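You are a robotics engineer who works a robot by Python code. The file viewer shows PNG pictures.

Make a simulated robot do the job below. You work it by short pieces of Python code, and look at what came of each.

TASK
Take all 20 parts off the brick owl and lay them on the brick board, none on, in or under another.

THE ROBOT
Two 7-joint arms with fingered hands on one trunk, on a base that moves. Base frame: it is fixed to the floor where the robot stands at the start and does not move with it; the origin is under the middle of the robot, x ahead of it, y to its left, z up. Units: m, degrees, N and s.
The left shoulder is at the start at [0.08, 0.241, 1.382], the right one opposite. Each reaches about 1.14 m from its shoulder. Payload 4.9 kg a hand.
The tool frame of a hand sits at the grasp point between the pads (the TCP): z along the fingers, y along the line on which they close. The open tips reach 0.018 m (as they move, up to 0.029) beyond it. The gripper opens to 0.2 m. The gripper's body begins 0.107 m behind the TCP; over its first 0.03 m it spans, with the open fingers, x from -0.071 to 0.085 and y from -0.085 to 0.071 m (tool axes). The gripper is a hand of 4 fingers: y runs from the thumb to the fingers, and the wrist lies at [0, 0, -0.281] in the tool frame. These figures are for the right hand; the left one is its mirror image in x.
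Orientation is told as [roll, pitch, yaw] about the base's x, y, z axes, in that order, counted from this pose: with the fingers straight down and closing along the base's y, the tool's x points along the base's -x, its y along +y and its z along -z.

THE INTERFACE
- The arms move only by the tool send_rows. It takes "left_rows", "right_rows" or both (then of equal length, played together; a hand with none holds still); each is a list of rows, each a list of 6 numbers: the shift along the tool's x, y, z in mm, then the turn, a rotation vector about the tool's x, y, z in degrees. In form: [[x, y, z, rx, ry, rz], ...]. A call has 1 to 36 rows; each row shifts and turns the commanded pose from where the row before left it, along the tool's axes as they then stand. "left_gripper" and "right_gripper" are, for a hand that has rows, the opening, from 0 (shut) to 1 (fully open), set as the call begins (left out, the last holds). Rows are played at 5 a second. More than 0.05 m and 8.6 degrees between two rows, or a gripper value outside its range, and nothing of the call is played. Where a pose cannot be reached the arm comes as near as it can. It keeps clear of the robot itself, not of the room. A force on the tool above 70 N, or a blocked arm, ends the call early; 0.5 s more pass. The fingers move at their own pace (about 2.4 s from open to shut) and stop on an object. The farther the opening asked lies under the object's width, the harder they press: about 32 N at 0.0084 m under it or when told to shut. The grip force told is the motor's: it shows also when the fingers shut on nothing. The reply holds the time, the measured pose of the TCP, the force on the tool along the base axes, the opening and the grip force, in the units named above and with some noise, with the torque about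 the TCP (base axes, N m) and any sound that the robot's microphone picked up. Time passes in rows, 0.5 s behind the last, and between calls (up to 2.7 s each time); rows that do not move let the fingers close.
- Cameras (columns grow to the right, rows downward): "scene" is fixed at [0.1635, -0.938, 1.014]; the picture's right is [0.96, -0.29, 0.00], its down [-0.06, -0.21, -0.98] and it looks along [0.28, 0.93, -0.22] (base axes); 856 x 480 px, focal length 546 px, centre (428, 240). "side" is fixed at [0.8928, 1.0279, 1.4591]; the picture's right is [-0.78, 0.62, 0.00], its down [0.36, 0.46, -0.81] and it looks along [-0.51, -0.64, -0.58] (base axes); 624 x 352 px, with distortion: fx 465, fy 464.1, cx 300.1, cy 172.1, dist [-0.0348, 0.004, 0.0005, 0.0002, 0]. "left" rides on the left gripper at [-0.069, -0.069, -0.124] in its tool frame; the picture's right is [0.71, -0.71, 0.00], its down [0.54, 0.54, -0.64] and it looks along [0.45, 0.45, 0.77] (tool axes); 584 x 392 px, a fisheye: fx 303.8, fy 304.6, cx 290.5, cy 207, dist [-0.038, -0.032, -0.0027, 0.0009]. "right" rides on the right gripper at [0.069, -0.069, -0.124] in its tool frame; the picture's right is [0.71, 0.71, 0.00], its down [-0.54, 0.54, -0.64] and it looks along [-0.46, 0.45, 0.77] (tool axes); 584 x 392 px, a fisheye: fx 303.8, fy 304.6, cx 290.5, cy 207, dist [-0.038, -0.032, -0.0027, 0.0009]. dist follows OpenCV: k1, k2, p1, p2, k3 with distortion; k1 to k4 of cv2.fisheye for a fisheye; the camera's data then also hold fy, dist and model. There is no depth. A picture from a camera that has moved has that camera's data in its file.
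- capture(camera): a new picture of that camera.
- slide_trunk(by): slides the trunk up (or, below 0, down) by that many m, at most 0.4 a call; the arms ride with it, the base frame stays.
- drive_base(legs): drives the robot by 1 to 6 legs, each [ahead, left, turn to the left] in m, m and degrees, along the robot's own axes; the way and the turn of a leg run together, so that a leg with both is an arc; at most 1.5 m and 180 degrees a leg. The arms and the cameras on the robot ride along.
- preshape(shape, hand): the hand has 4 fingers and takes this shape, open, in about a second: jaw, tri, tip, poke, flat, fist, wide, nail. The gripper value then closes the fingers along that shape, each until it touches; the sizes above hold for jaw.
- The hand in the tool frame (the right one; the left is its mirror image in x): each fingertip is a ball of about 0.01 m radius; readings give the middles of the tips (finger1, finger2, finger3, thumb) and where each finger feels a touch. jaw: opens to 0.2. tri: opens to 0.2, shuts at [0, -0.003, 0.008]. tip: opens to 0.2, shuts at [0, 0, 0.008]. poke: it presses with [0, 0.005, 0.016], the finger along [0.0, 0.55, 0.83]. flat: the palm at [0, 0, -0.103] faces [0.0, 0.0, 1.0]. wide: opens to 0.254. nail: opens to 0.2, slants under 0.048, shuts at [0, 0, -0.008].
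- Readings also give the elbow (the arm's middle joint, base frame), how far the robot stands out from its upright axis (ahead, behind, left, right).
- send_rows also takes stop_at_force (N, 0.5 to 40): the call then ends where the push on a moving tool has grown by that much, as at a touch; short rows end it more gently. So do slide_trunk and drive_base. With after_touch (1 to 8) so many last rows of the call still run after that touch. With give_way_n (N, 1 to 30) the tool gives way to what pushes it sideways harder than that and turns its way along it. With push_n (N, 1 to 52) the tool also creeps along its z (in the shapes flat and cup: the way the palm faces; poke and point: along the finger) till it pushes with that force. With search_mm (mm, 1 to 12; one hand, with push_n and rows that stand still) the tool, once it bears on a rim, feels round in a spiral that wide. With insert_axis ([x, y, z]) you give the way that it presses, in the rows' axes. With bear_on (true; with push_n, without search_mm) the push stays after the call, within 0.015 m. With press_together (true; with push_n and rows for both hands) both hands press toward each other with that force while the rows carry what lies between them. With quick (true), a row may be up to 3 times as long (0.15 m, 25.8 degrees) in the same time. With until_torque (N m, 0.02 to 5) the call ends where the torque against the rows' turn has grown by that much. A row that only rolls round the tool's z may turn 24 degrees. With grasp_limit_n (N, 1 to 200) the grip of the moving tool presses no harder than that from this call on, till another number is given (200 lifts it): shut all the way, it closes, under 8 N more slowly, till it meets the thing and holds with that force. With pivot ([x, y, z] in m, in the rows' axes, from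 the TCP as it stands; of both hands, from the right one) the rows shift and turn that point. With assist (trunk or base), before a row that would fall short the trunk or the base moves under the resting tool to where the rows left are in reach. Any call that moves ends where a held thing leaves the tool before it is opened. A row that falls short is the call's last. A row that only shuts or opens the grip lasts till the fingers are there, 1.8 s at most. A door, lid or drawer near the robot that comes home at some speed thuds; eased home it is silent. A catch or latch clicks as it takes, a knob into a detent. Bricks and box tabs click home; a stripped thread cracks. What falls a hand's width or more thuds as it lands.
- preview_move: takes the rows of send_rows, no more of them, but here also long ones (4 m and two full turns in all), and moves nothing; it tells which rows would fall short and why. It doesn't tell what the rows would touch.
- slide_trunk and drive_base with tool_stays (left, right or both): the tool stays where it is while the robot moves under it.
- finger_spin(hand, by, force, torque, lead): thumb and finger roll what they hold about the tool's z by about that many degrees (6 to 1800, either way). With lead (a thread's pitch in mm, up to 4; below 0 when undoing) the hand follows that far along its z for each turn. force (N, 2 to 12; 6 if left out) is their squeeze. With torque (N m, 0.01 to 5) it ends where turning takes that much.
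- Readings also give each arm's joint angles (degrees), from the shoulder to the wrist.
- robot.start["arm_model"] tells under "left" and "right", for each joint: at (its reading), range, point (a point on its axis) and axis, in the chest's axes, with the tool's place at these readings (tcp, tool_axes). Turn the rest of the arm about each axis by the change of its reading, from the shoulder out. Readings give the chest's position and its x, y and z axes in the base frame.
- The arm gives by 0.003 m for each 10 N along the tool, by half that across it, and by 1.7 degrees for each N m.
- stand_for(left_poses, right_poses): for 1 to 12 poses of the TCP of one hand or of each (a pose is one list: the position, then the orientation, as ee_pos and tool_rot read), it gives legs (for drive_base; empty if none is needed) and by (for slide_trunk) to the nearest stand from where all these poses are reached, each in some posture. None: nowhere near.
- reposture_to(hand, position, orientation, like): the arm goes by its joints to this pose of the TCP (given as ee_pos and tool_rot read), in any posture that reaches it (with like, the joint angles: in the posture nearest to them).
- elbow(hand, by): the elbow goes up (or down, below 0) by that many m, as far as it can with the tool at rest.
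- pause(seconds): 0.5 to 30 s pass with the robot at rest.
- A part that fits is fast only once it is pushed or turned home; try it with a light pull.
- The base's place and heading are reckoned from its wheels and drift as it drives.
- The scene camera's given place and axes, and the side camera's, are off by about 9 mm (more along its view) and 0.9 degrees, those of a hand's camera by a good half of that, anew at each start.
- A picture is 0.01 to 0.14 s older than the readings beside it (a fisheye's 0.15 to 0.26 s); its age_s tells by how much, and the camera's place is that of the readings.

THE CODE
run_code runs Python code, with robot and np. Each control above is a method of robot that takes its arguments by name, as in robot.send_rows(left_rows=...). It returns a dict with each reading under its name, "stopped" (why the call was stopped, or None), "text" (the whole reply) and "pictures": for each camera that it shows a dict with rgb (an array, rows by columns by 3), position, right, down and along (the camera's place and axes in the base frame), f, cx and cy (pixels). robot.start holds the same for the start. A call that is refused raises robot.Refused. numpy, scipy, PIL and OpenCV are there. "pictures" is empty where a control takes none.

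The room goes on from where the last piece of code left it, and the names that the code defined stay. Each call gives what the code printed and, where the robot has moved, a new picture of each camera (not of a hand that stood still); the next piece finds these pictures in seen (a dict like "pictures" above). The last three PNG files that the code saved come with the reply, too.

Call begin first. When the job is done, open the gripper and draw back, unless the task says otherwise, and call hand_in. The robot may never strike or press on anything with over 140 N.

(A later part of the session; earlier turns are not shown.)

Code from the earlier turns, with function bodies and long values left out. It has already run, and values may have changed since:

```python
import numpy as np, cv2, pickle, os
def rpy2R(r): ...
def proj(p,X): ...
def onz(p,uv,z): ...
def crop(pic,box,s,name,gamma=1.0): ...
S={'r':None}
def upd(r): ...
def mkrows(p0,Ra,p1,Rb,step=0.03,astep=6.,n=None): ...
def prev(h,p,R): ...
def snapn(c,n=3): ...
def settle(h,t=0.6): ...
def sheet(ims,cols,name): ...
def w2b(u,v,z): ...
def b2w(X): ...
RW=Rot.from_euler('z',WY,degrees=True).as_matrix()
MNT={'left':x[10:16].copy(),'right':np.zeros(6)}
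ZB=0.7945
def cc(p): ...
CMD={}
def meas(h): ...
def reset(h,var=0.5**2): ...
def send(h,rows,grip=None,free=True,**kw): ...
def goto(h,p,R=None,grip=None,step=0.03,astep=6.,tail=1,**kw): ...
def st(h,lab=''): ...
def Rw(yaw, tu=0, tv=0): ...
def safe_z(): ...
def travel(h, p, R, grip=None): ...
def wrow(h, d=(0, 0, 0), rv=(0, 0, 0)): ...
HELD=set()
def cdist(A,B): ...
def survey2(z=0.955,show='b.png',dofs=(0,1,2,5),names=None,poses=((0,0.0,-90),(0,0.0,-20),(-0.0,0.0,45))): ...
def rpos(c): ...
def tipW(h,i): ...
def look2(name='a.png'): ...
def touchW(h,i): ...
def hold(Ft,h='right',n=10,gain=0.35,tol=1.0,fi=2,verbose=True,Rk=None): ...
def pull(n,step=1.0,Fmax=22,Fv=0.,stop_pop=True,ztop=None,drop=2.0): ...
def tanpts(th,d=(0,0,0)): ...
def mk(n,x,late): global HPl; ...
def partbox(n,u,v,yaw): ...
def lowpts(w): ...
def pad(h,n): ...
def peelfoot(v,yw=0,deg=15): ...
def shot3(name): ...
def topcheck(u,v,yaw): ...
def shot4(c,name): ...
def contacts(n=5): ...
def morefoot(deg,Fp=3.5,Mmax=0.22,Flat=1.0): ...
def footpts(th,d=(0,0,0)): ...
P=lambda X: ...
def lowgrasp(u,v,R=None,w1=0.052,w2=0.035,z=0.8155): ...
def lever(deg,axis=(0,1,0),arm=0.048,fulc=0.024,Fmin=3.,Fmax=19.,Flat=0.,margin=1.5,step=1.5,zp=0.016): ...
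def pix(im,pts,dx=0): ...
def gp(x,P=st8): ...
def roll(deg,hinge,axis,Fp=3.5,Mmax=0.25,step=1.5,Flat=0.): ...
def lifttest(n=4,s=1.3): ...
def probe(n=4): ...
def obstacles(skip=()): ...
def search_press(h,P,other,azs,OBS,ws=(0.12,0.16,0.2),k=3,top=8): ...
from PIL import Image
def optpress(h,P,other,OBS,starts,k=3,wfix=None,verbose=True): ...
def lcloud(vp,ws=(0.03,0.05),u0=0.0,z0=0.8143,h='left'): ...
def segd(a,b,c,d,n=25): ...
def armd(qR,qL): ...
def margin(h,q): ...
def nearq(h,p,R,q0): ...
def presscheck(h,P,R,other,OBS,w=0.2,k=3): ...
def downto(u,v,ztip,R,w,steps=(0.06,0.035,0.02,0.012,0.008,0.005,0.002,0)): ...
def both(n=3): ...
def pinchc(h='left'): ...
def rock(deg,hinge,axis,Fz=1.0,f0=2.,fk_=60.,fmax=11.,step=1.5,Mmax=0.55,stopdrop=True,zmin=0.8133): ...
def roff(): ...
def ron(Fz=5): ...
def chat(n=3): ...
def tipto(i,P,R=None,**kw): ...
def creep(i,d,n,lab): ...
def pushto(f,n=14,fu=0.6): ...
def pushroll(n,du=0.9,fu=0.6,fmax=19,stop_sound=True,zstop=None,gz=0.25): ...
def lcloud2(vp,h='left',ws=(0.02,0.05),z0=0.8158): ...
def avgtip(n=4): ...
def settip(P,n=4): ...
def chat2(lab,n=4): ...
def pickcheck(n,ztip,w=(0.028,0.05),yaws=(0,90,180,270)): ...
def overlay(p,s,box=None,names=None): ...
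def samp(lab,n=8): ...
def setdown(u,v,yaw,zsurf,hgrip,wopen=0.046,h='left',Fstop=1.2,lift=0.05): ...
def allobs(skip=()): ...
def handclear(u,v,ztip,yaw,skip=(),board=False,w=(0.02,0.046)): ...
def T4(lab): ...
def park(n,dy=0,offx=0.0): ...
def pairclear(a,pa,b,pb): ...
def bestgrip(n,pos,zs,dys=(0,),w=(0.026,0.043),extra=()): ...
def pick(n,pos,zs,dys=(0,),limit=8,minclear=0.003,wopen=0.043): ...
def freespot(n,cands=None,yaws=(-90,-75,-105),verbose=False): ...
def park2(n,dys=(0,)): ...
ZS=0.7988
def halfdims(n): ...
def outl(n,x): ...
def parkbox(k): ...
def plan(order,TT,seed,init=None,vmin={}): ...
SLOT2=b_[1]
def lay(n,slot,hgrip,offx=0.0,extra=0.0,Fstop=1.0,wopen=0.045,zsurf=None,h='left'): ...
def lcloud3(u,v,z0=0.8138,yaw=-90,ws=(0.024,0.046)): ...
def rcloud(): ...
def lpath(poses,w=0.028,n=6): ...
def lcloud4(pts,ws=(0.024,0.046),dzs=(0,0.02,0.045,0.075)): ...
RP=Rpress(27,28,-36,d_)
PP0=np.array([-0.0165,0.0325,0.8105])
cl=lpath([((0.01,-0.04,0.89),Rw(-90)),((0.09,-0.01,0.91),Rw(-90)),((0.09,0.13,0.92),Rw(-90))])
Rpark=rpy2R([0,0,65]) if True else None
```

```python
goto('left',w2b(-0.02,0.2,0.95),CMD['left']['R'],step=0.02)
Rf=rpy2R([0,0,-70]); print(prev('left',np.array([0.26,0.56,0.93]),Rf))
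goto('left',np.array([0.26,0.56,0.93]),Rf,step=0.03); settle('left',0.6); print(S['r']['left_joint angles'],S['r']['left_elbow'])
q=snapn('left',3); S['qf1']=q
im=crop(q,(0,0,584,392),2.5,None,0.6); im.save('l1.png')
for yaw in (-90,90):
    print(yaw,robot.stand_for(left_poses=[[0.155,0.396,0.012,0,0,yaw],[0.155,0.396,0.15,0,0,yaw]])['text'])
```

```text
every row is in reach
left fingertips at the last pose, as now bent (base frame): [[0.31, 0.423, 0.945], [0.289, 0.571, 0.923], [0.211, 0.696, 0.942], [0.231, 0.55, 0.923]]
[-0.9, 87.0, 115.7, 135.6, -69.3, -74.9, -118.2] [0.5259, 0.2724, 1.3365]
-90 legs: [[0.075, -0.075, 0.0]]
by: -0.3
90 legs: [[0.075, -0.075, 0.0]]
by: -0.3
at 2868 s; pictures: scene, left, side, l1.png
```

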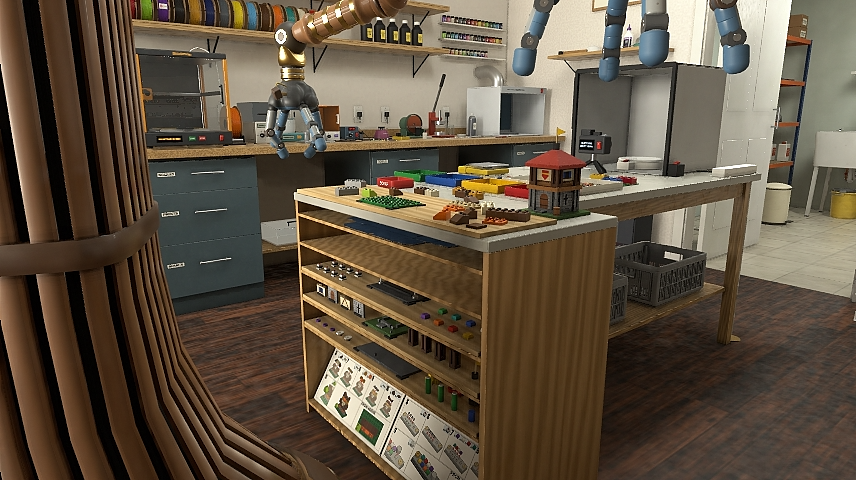

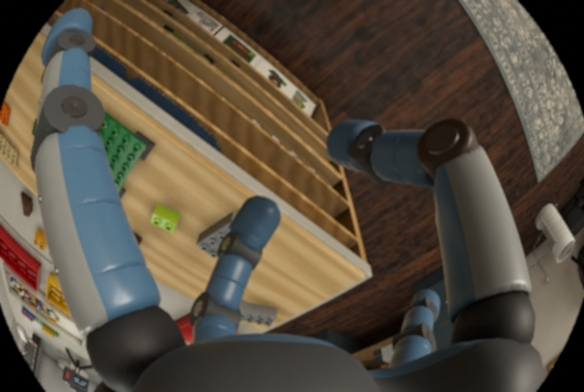

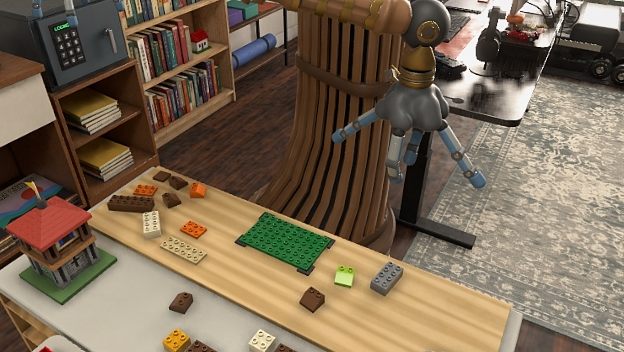

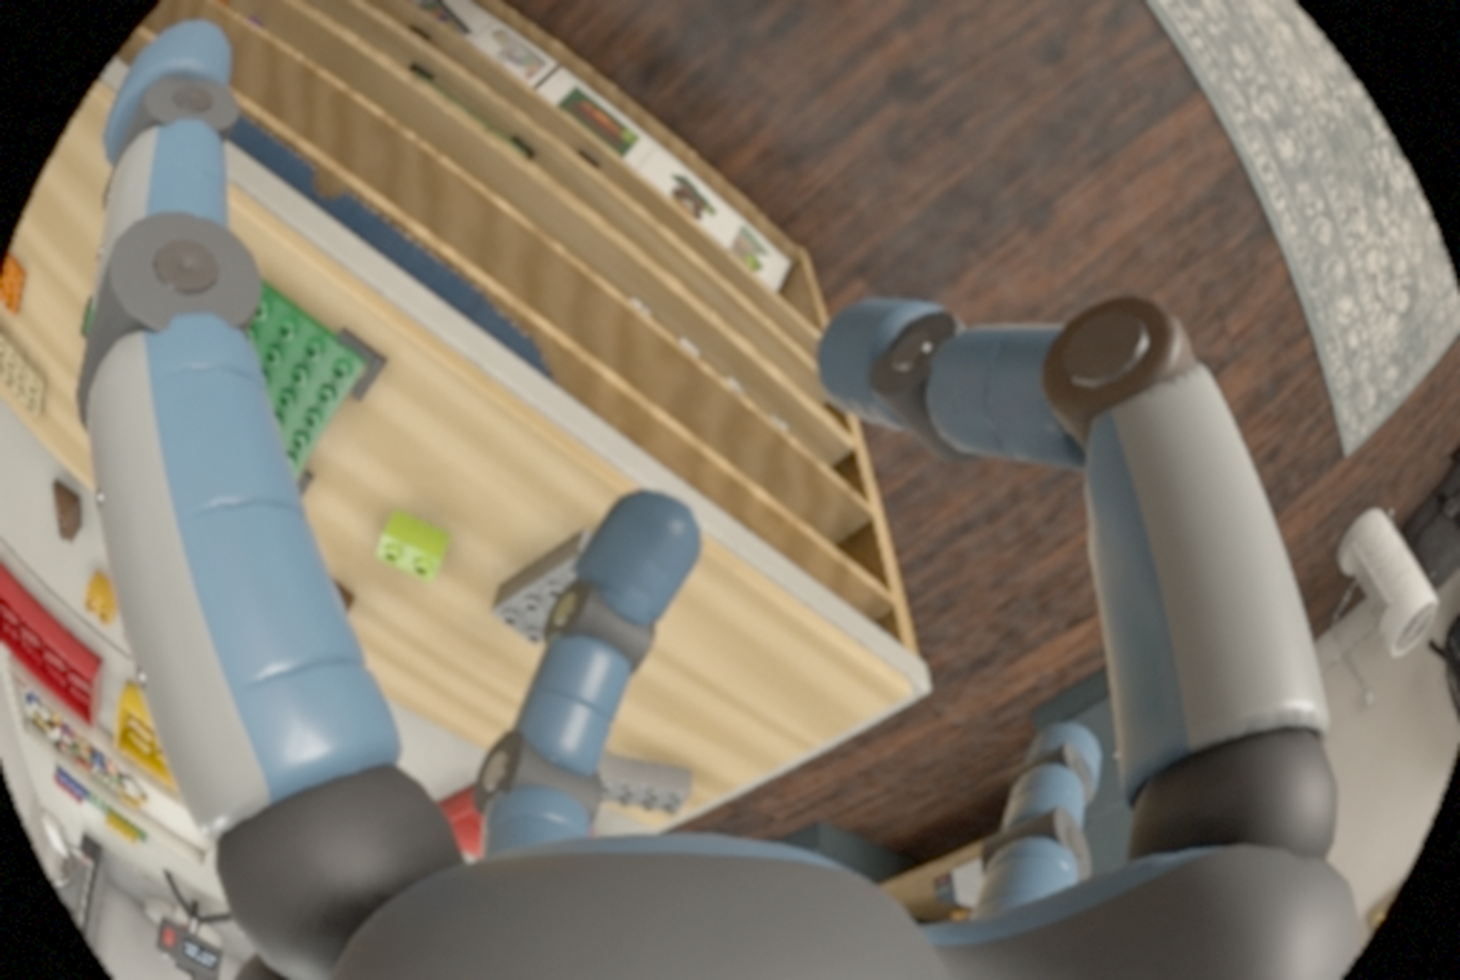

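```python
print([v for k,v in S['r'].items() if 'allow' in k])
s1=cc(snapn('side',2))
for nm,px,z in (('desk foot end',(474,241),0.0),('desk foot mid',(405,222),0.0),('desk corner',(518,122),0.73),('desk edge',(405,90),0.73),('desk edge far',(555,20),0.73),('rim',(257,200),0.0),('bookshelf',(235,98),0.0),('bookshelf2',(158,142),0.0)):
    print(nm,np.round(onz(s1,px,z)[0],3))
Rf=rpy2R([0,0,60]); print(prev('left',np.array([0.24,0.56,0.93]),Rf).split('\n')[0])
goto('left',np.array([0.24,0.56,0.93]),Rf,astep=8); settle('left',0.6); print(S['r']['left_joint angles'],S['r']['left_elbow'])
q=snapn('left',3); S['qf1']=q
crop(q,(0,0,584,392),2.5,None,0.6).save('l2.png')
```

```text
[]
desk foot end [-0.652  0.337  0.   ]
desk foot mid [-0.507  0.058  0.   ]
desk corner [-0.455  0.451  0.73 ]
desk edge [-0.348  0.072  0.73 ]
desk edge far [-1.578 -0.     0.73 ]
rim [-0.056 -0.509  0.   ]
bookshelf [-0.568 -1.534  0.   ]
bookshelf2 [ 0.097 -1.328  0.   ]
every row is in reach
[11.4, 103.2, 126.8, 137.2, -70.7, -55.7, -0.1] [0.5055, 0.3625, 1.4553]
at 2873 s; pictures: scene, left, side, l2.png
```

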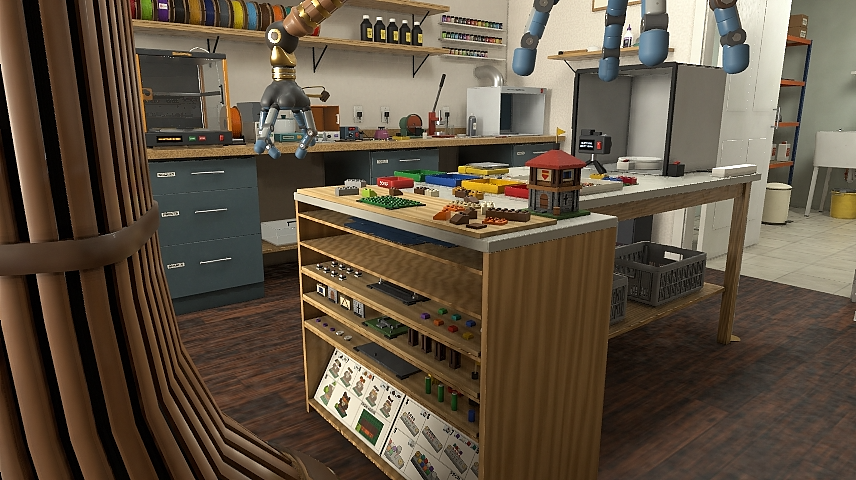

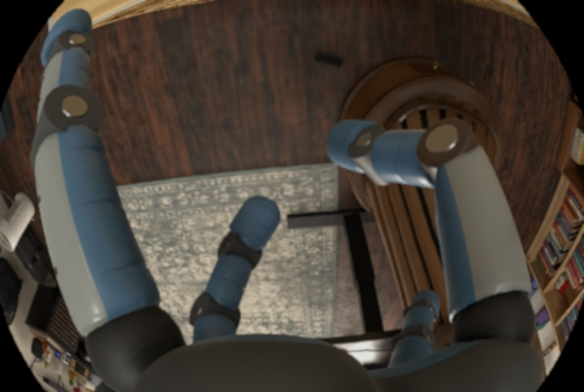

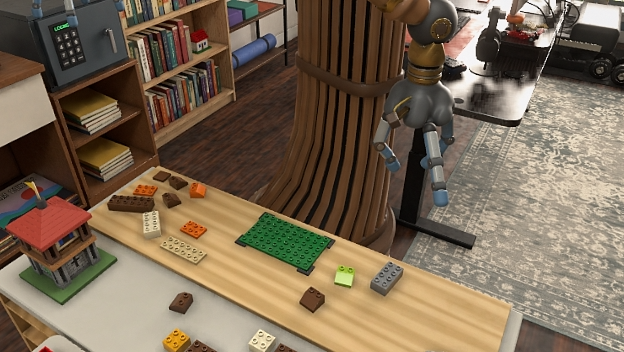

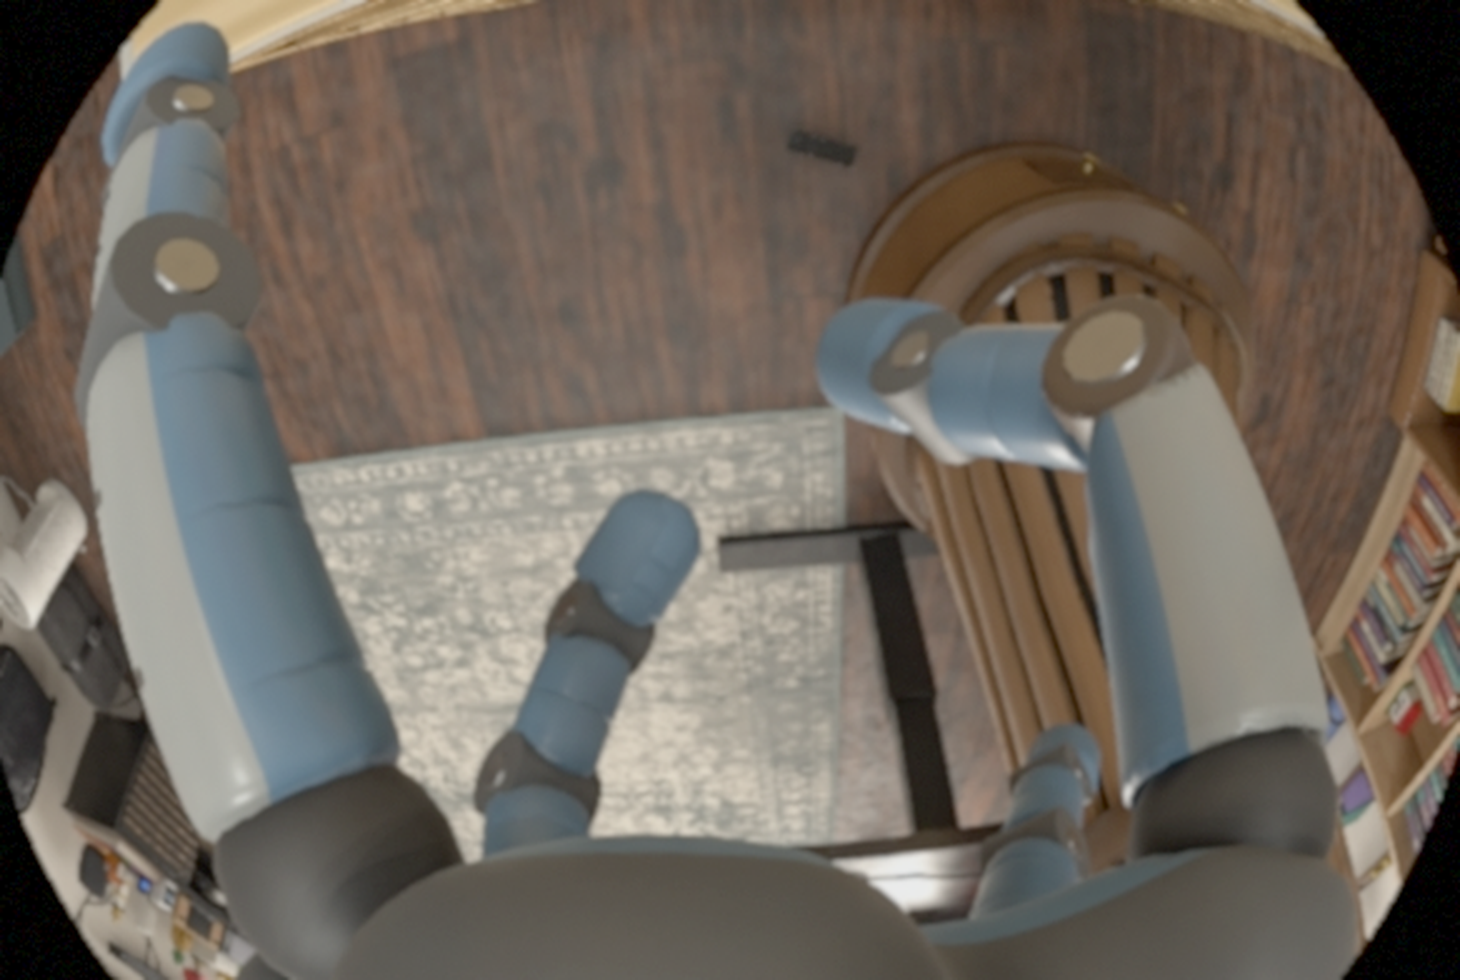

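```python
q=cc(S['qf1']); print('plate ends',[np.round(onz(q,(x/2.5,y/2.5),0.006)[0],3) for x,y in ((790,141),(856,156))])
REFP=[((0.0,0.02,0.95),45),((0.06,0.18,0.97),40)]; REF=[]
goto('left',w2b(-0.1,0.12,0.97),Rw(40))
for P_,y in REFP:
    goto('left',w2b(*P_),Rw(y)); settle('left',0.7); REF.append(snapn('left',3))
import cv2
def rect(p,z=None,box=(-0.08,0.17,-0.25,0.42),res=0.0008):
    q=cc(p); z=ZB if z is None else z; us=np.arange(box[1],box[0],-res); vs=np.arange(box[3],box[2],-res); U,V=np.meshgrid(us,vs,indexing='ij')
    X=w2b(0,0,z)+U.reshape(-1,1)*RW[:,0]+V.reshape(-1,1)*RW[:,1]; uv=np.asarray(proj(q,X),np.float32).reshape(*U.shape,2)
    return cv2.remap(np.asarray(p['rgb']).astype(np.uint8),uv[...,0],uv[...,1],cv2.INTER_CUBIC)
sheet([Image.fromarray(rect(p)).resize((1676,626)) for p in REF],1,'l3.png')
goto('left',np.array([0.22,0.60,0.97]),rpy2R([0,0,60])); st('left'); print(S['r']['left_elbow'],S['r']['stands out'])
```

```text
plate ends [array([0.148, 0.439, 0.006]), array([0.155, 0.344, 0.006])]
 t=2881.2 cmd=[-207.9  218.9  970.8] W=[-207.3  219.2  971.3] rpy=[-0.  -0.2 39.4] F=[-0.9 -1.  -1. ] T=[-0.01 -0.01  0.01] w=44.1 g=0.0 touch=None
[0.5066, 0.3687, 1.4425] [0.671, 0.3, 0.745, 0.741]
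at 2881 s; pictures: scene, left, side, l3.png
```

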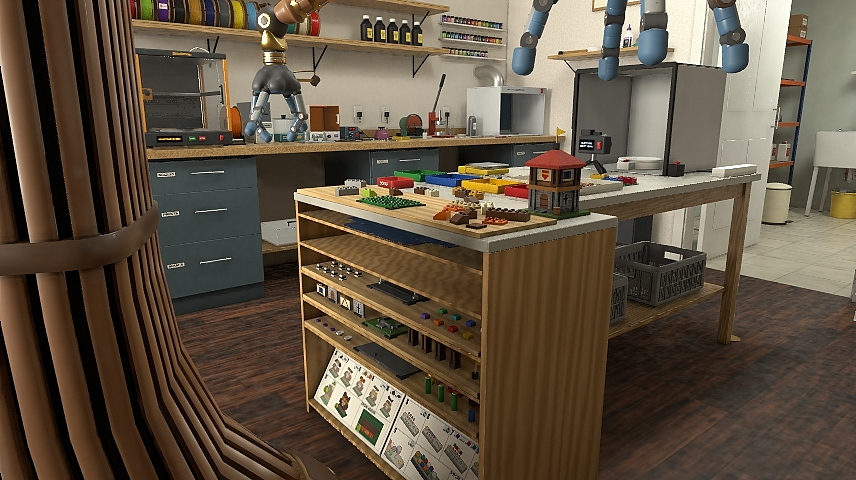

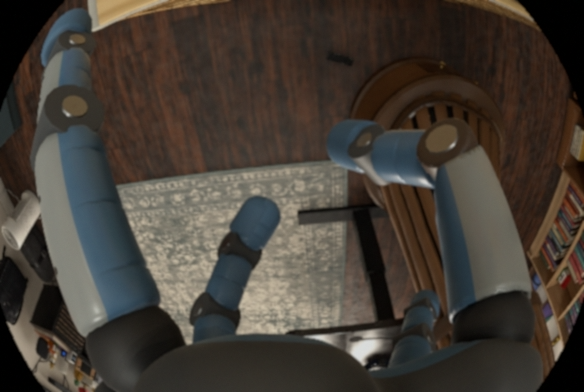

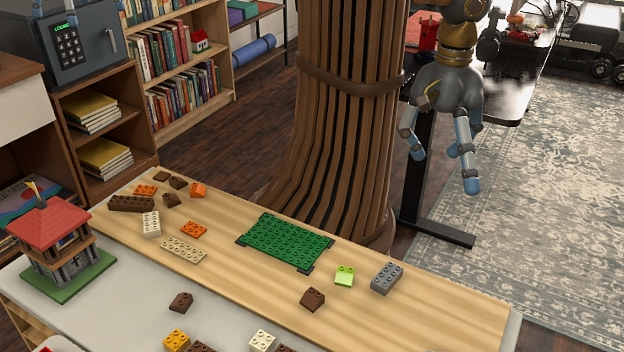

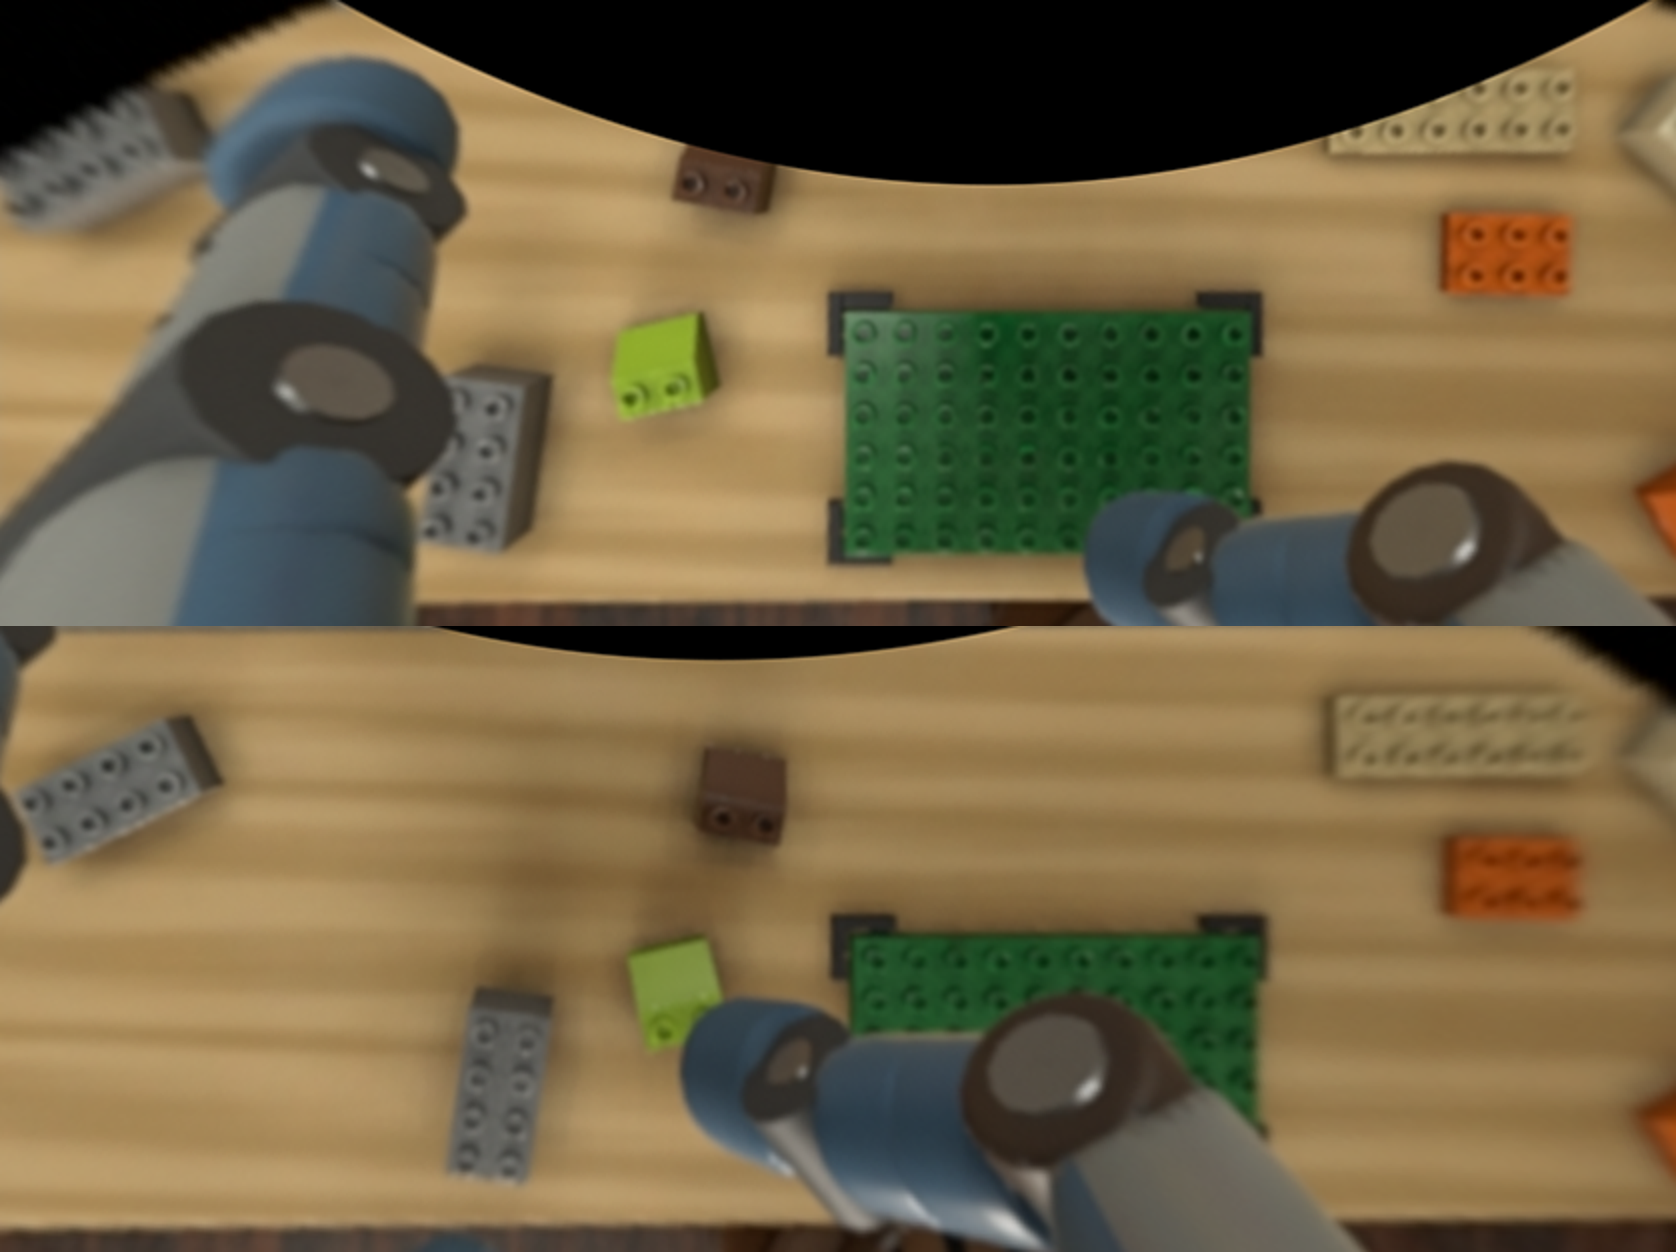

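```python
import inspect
r=robot.pause(seconds=0.5); print(r['text'])
print([k for k in r.keys()])
from PIL import Image
for c in ('left','scene','side','right'):
    p=robot.capture(camera=c)['pictures'][c]
    globals()['pic_'+c]=p
ims=[Image.fromarray(np.asarray(globals()['pic_'+c]['rgb']).astype(np.uint8)) for c in ('left','right','scene','side')]
W=Image.new('RGB',(1480,880)); W.paste(ims[0],(0,0)); W.paste(ims[1],(860,0)); W.paste(ims[2],(0,395)); W.paste(ims[3],(856,395)); W.save('m1.png')
import dis
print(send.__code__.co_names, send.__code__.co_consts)
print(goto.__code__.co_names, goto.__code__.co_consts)
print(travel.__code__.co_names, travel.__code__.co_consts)
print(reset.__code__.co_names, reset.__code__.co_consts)
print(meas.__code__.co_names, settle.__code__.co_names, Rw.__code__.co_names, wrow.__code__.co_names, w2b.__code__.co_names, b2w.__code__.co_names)
```

```text
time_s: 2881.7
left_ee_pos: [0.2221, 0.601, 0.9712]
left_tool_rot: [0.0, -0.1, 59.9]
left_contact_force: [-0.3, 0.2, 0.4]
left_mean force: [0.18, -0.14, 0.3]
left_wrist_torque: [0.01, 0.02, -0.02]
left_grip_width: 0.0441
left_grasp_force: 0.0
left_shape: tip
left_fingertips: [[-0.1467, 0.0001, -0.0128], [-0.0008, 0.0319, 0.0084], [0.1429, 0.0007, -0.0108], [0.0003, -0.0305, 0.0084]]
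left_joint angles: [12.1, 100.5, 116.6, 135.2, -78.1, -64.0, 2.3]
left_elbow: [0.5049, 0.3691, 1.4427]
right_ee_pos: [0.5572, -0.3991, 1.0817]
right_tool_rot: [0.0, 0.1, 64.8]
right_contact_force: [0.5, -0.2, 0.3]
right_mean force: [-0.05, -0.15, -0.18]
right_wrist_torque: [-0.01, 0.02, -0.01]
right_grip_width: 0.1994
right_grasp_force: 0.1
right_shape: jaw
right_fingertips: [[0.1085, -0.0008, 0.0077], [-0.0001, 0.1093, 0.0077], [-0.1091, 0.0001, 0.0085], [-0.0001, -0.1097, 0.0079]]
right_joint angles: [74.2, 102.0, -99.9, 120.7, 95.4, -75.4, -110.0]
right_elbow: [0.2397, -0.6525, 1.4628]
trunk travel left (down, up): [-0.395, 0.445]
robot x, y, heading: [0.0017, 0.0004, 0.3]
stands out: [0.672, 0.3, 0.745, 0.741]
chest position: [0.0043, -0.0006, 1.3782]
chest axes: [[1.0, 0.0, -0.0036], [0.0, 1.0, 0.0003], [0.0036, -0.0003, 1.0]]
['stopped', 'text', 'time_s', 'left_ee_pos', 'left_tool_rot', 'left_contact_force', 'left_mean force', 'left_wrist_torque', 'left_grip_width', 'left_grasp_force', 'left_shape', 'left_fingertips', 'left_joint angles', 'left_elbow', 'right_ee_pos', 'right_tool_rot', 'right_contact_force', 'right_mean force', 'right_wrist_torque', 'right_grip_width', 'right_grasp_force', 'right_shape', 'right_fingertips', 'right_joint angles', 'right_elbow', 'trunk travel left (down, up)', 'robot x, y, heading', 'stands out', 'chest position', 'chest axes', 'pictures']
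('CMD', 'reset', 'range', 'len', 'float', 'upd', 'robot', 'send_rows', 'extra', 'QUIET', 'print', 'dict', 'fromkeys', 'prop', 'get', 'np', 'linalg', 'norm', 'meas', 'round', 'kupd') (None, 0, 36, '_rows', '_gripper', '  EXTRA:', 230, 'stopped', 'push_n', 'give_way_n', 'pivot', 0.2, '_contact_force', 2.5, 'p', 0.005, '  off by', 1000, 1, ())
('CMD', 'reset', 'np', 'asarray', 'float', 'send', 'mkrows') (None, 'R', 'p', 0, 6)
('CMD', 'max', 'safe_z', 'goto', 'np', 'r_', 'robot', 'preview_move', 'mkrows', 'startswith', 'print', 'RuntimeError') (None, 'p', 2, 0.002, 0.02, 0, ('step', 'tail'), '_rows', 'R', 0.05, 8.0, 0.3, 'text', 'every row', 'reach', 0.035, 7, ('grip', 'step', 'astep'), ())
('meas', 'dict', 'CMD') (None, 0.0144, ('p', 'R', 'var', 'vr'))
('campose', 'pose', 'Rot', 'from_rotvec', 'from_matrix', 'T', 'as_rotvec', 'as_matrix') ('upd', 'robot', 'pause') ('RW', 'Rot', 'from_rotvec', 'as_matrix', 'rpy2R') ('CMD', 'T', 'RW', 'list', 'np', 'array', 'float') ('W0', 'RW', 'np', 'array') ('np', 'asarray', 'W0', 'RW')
at 2882 s; pictures: scene, side, m1.png
```

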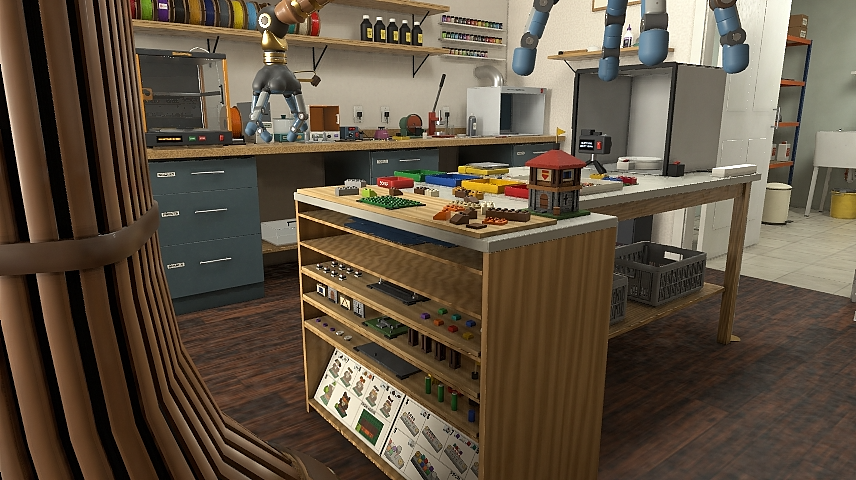

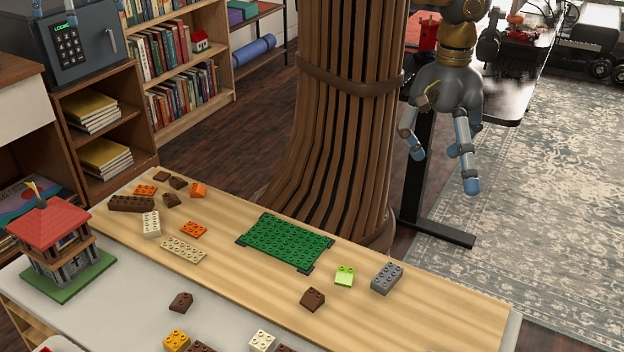

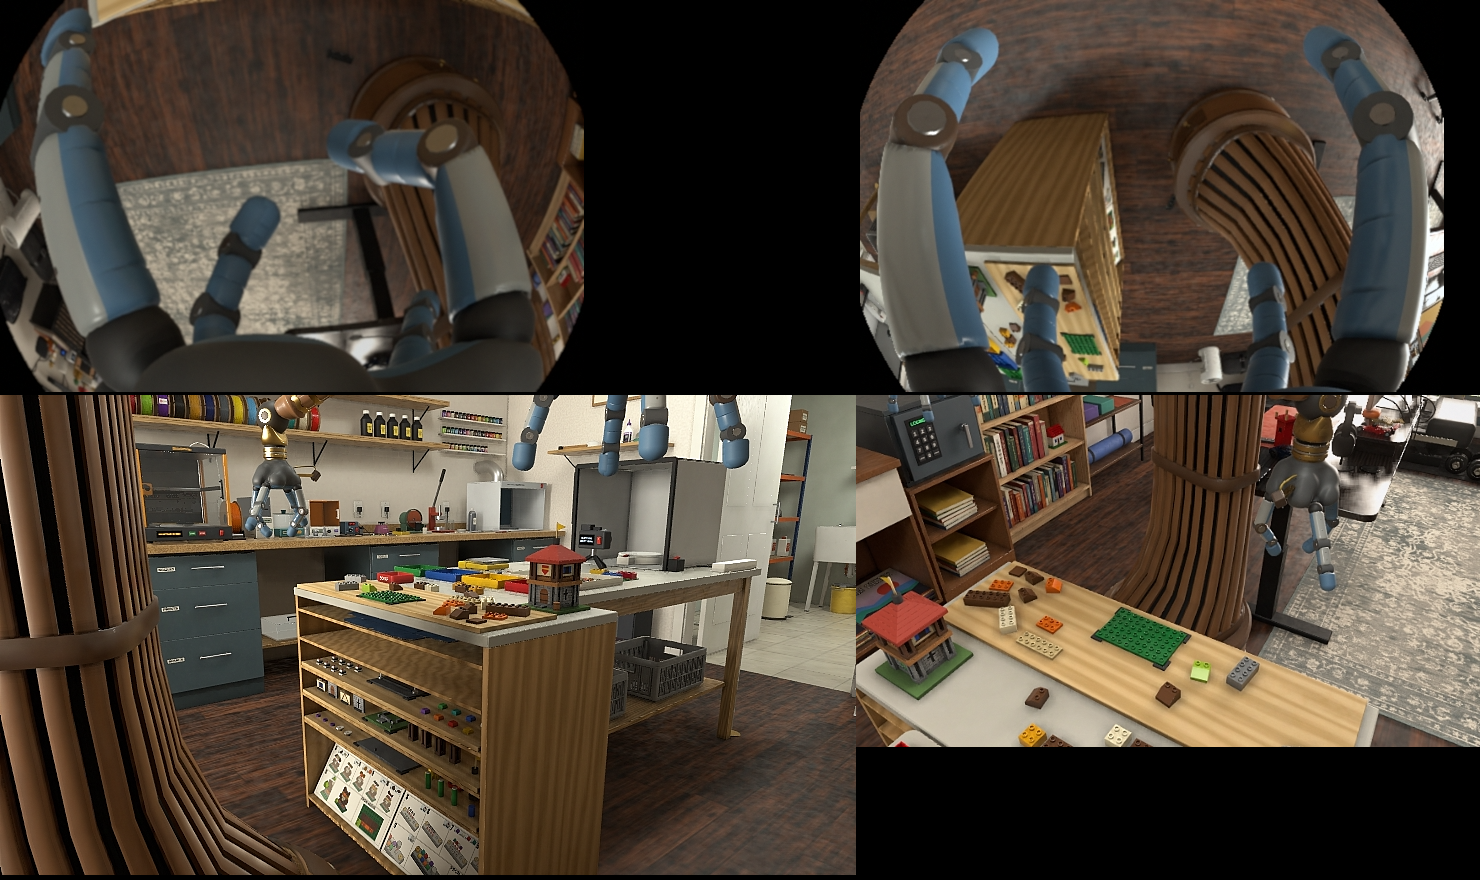

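```python
q=cc(pic_side)
for uv in [(90,207),(160,148),(235,100),(287,45),(475,247),(400,218),(40,240)]:
    X=onz(q,uv,0.0)[0]; print(uv,np.round(X,3),np.round(b2w(X),3))
for yaw in (90,-90):
    r=robot.stand_for(left_poses=[[0.152,0.393,0.012,0,0,yaw],[0.152,0.393,0.15,0,0,yaw]]); print(r['text'])
print(safe_z if 'safe_z' in globals() and not callable(safe_z) else 'f')
print(robot.start['arm_model']['left'])
print(MNT)
print(CMD)
```

```text
(90, 207) [ 0.617 -0.974  0.   ] [-0.384 -1.395  0.   ]
(160, 148) [ 0.116 -1.259  0.   ] [-0.952 -1.488  0.   ]
(235, 100) [-0.552 -1.508  0.   ] [-1.665 -1.49   0.   ]
(287, 45) [-1.47  -2.127 -0.   ] [-2.741 -1.751 -0.   ]
(475, 247) [-0.623  0.362  0.   ] [-1.082  0.288  0.   ]
(400, 218) [-0.51   0.024  0.   ] [-1.094 -0.068  0.   ]
(40, 240) [ 0.874 -0.882  0.   ] [-0.11  -1.398  0.   ]
legs: [[0.075, -0.075, 0.0]]
by: -0.3
legs: [[0.075, -0.075, 0.0]]
by: -0.3
f
{'at': [16.6, 89.35, 79.62, 118.79, -94.29, -99.51, -45.64], 'range': [[-107.0, 107.0], [-66.0, 124.0], [-147.0, 147.0], [2.0, 147.0], [-164.0, 164.0], [-115.0, 115.0], [-172.0, 172.0]], 'point': [[0.073, 0.2382, 0.1112], [0.0735, 0.2384, 0.0009], [0.202, 0.2767, 0.0001], [0.4904, 0.4052, 0.0056], [0.4263, 0.5253, 0.0303], [0.2279, 0.7187, 0.0756], [0.2285, 0.7188, 0.0056]], 'axis': [[-0.0047, -0.0018, 1.0], [0.2856, -0.9583, -0.0004], [-0.9583, -0.2856, 0.0062], [0.0574, -0.1713, 0.9836], [0.7068, -0.6888, -0.1612], [0.6988, 0.7153, 0.0076], [-0.0083, -0.0026, 1.0]], 'slides': [False, False, False, False, False, False, False], 'tcp': [0.2302, 0.7194, -0.2051], 'tool_axes': [[-1.0, -0.0005, -0.0083], [-0.0005, 1.0, 0.0026], [0.0083, 0.0026, -1.0]]}
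{'left': array([-0.0071,  0.0043, -0.0034,  0.0011, -0.0085, -0.0071]), 'right': array([0., 0., 0., 0., 0., 0.])}
{'left': {'p': array([0.2209, 0.601 , 0.9708]), 'R': array([[-0.503 , -0.8643,  0.0018],
       [-0.8643,  0.503 ,  0.0021],
       [-0.0027, -0.0005, -1.    ]]), 'var': np.float64(0.19586757911617048), 'vr': np.float64(0.01278593542952376), 'inn': array([1.378 , 1.5038, 1.278 ])}, 'right': {'p': array([ 0.5585, -0.4002,  1.0808]), 'R': array([[-0.4253, -0.9051, -0.0006],
       [-0.9051,  0.4253, -0.0015],
       [ 0.0016, -0.0001, -1.    ]]), 'var': np.float64(0.19587363207153669), 'vr': np.float64(0.012802007262641513), 'inn': array([-2.3211, -0.3783,  1.3066])}}
at 2882 s; pictures: scene, side
```

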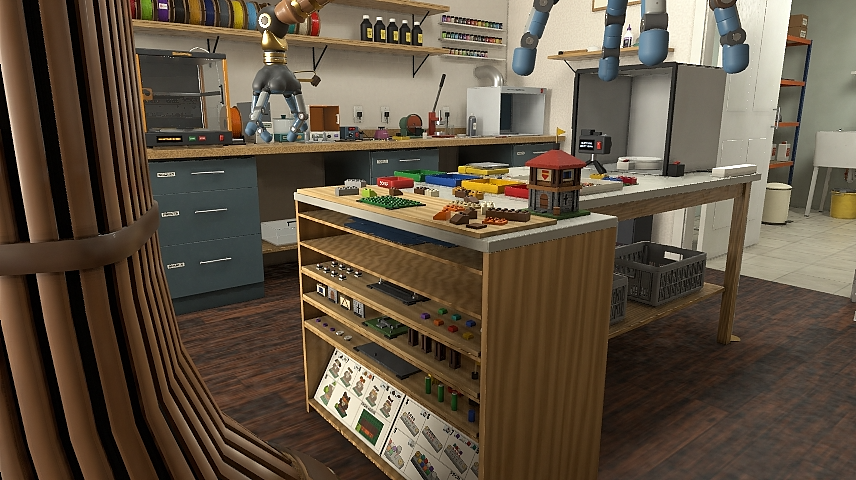

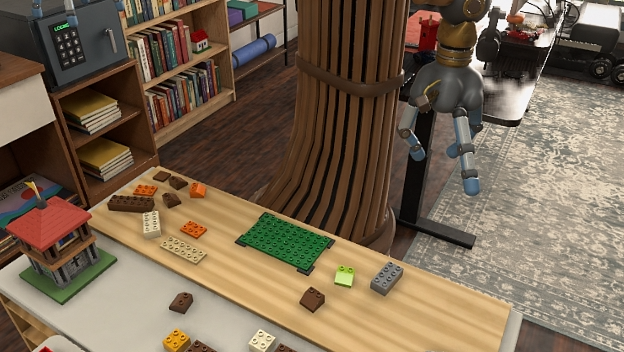

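```python
r=robot.drive_base(legs=[[0.059,-0.159,0]], stop_at_force=10); print(r['text']); 
try: upd(r)
except Exception as e: print('upd',e)
r=settle('left',0.6); reset('left'); reset('right'); st('left'); st('right')
print(r['robot x, y, heading'], r['chest position'])
```

```text
time_s: 2885.7
left_ee_pos: [0.279, 0.4395, 0.9715]
left_tool_rot: [0.1, -0.1, 60.0]
left_contact_force: [-0.5, 0.0, 0.0]
left_wrist_torque: [-0.01, 0.01, -0.01]
left_grip_width: 0.0441
left_grasp_force: 0.0
left_shape: tip
left_fingertips: [[-0.1467, 0.0001, -0.0128], [-0.0008, 0.0319, 0.0084], [0.1429, 0.0007, -0.0108], [0.0003, -0.0305, 0.0084]]
left_joint angles: [12.1, 100.5, 116.6, 135.2, -78.0, -64.0, 2.2]
left_elbow: [0.5668, 0.2073, 1.4433]
right_ee_pos: [0.6179, -0.5637, 1.0824]
right_tool_rot: [-0.1, 0.0, 64.9]
right_contact_force: [-0.9, 0.2, -0.3]
right_wrist_torque: [0.02, -0.01, -0.02]
right_grip_width: 0.1994
right_grasp_force: 0.1
right_shape: jaw
right_fingertips: [[0.1085, -0.0008, 0.0077], [-0.0001, 0.1093, 0.0077], [-0.1091, 0.0001, 0.0085], [-0.0001, -0.1097, 0.0079]]
right_joint angles: [74.2, 102.0, -99.9, 120.7, 95.4, -75.4, -110.0]
right_elbow: [0.2995, -0.8164, 1.4636]
trunk travel left (down, up): [-0.396, 0.444]
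robot x, y, heading: [0.0605, -0.1632, 0.1]
stands out: [0.672, 0.3, 0.744, 0.742]
chest position: [0.0651, -0.1656, 1.3787]
chest axes: [[1.0, 0.0021, -0.0038], [-0.0021, 1.0, 0.0009], [0.0038, -0.0009, 1.0]]
 t=2886.3 cmd=[-209.2   46.1  971.8] W=[-209.2   46.1  971.8] rpy=[ 0.1 -0.1 39.7] F=[-0.1 -0.  -0.2] T=[0.   0.03 0.01] w=44.1 g=0.1 touch=None
 t=2886.3 cmd=[ -240.2 -1010.8  1082.5] W=[ -240.2 -1010.8  1082.5] rpy=[-0.1  0.  44.6] F=[ 0.1  0.  -0. ] T=[ 0.02 -0.02  0.01] w=199.4 g=0.0 touch=None
[0.0604, -0.163, 0.1] [0.0641, -0.1645, 1.3783]
at 2886 s; pictures: scene, right, left, side
```

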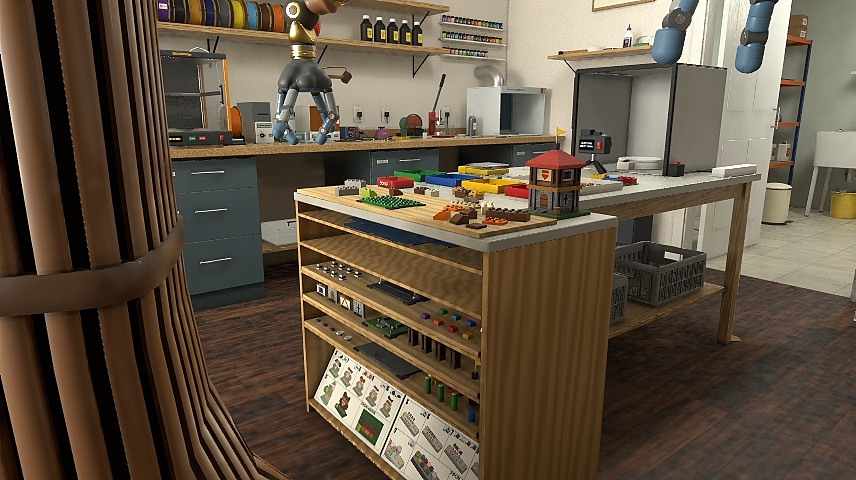

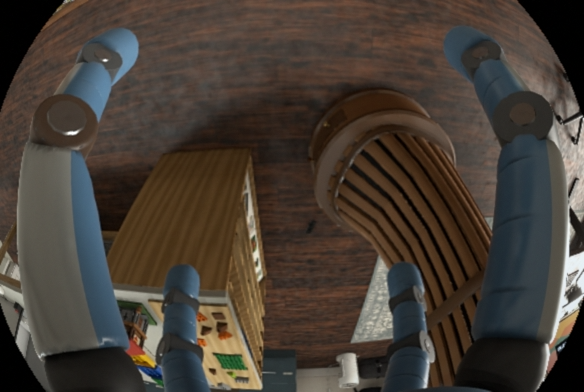

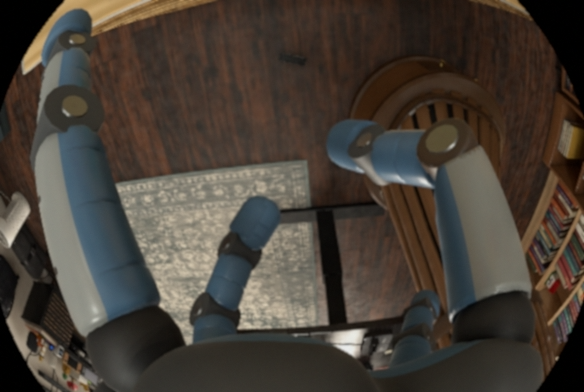

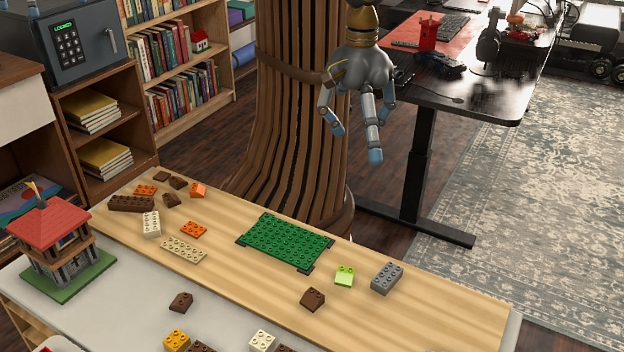

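```python
def elb():
    e=S['r']['left_elbow']; print('  elbow',np.round(e,3),'W',np.round(b2w(e),3),'J',S['r']['left_joint angles'],'trunk',S['r']['trunk travel left (down, up)'])
def gob(p,R,**kw):
    rows=mkrows('left',np.array(p,float),R,0.05,8.0) if False else None
    r=goto('left',np.array(p,float),R,**kw); print(np.round(r['left_ee_pos'],4),r['left_tool_rot'],r['left_contact_force'],r['stopped']); elb(); return r
print(prev('left',np.array([0.18,0.46,0.85]),rpy2R([0,0,75]) if rpy2R.__code__.co_argcount==1 else rpy2R(0,0,75)))
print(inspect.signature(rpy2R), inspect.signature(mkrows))
```

```text
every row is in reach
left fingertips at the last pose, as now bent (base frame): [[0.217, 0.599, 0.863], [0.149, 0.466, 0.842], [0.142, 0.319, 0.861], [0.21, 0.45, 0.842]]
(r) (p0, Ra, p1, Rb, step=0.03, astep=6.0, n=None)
at 2886 s; pictures: scene, side
```

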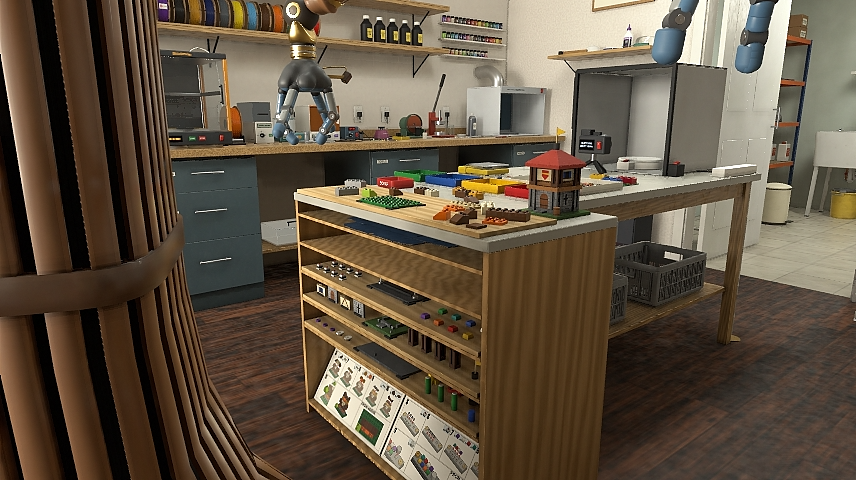

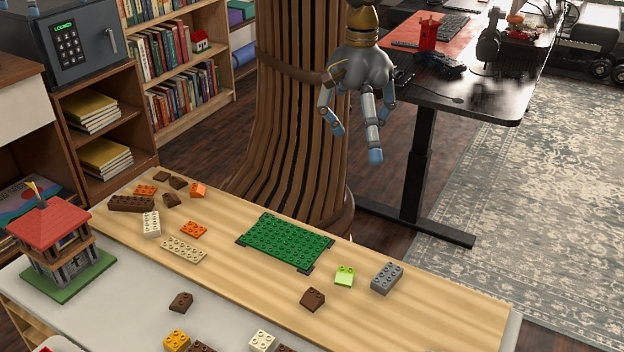

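```python
r=gob([0.17,0.44,0.90],rpy2R([0,0,75]),step=0.025)
r=gob([0.155,0.41,0.75],rpy2R([0,0,90]),step=0.025)
r=gob([0.152,0.393,0.60],rpy2R([0,0,90]),step=0.025)
```

```text
[0.1699 0.4401 0.8994] [-0.1, 0.0, 75.0] [0.0, 0.7, -0.5] None
  elbow [0.518 0.316 1.362] W [-0.028 -0.151  1.362] J [27.8, 90.2, 123.5, 133.5, -65.6, -66.5, -1.6] trunk [-0.396, 0.444]
[0.1544 0.4103 0.7515] [0.2, 0.3, 90.0] [-0.8, 0.3, 0.2] None
  elbow [0.486 0.336 1.267] W [-0.051 -0.122  1.267] J [32.7, 78.6, 138.1, 123.0, -49.6, -59.8, 8.0] trunk [-0.402, 0.438]
[0.152  0.393  0.5991] [0.1, -0.1, 90.2] [-0.1, 0.2, -0.3] None
  elbow [0.452 0.298 1.145] W [-0.096 -0.146  1.145] J [31.4, 62.6, 144.4, 104.2, -39.6, -54.2, 12.7] trunk [-0.402, 0.438]
at 2892 s; pictures: scene, left, side
```

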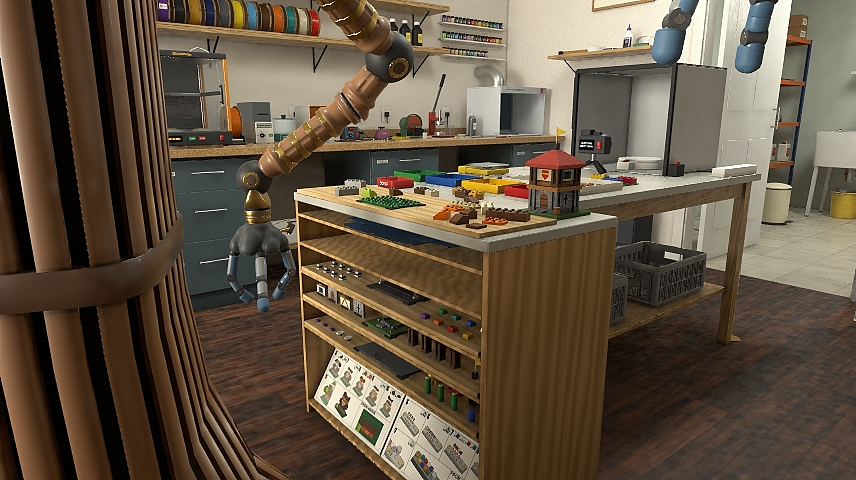

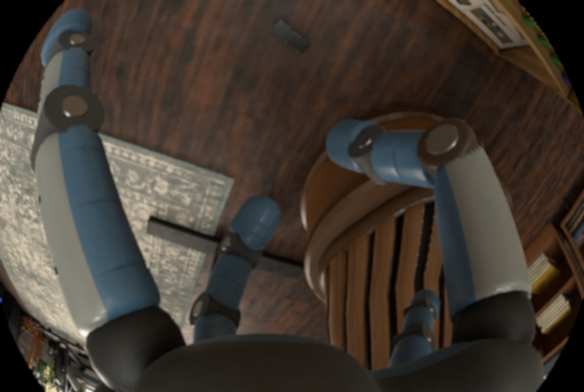

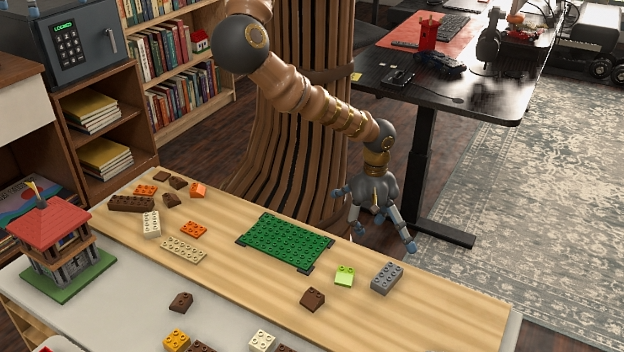

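```python
r=gob([0.152,0.393,0.50],rpy2R([0,0,90]),step=0.02)
r=gob([0.152,0.393,0.41],rpy2R([0,0,90]),step=0.02)
```

```text
[0.1528 0.3944 0.4977] [0.1, -0.1, 90.1] [0.7, 0.1, -0.6] None
  elbow [0.408 0.264 1.08 ] W [-0.15  -0.162  1.08 ] J [30.3, 51.1, 143.7, 86.6, -37.9, -48.5, 21.7] trunk [-0.402, 0.438]
[0.152  0.3914 0.4103] [0.1, -0.1, 90.2] [-0.1, -0.1, 0.3] None
  elbow [0.347 0.227 1.015] W [-0.219 -0.176  1.015] J [29.4, 38.8, 138.6, 67.4, -37.3, -42.8, 34.2] trunk [-0.402, 0.438]
at 2895 s; pictures: scene, left, side
```

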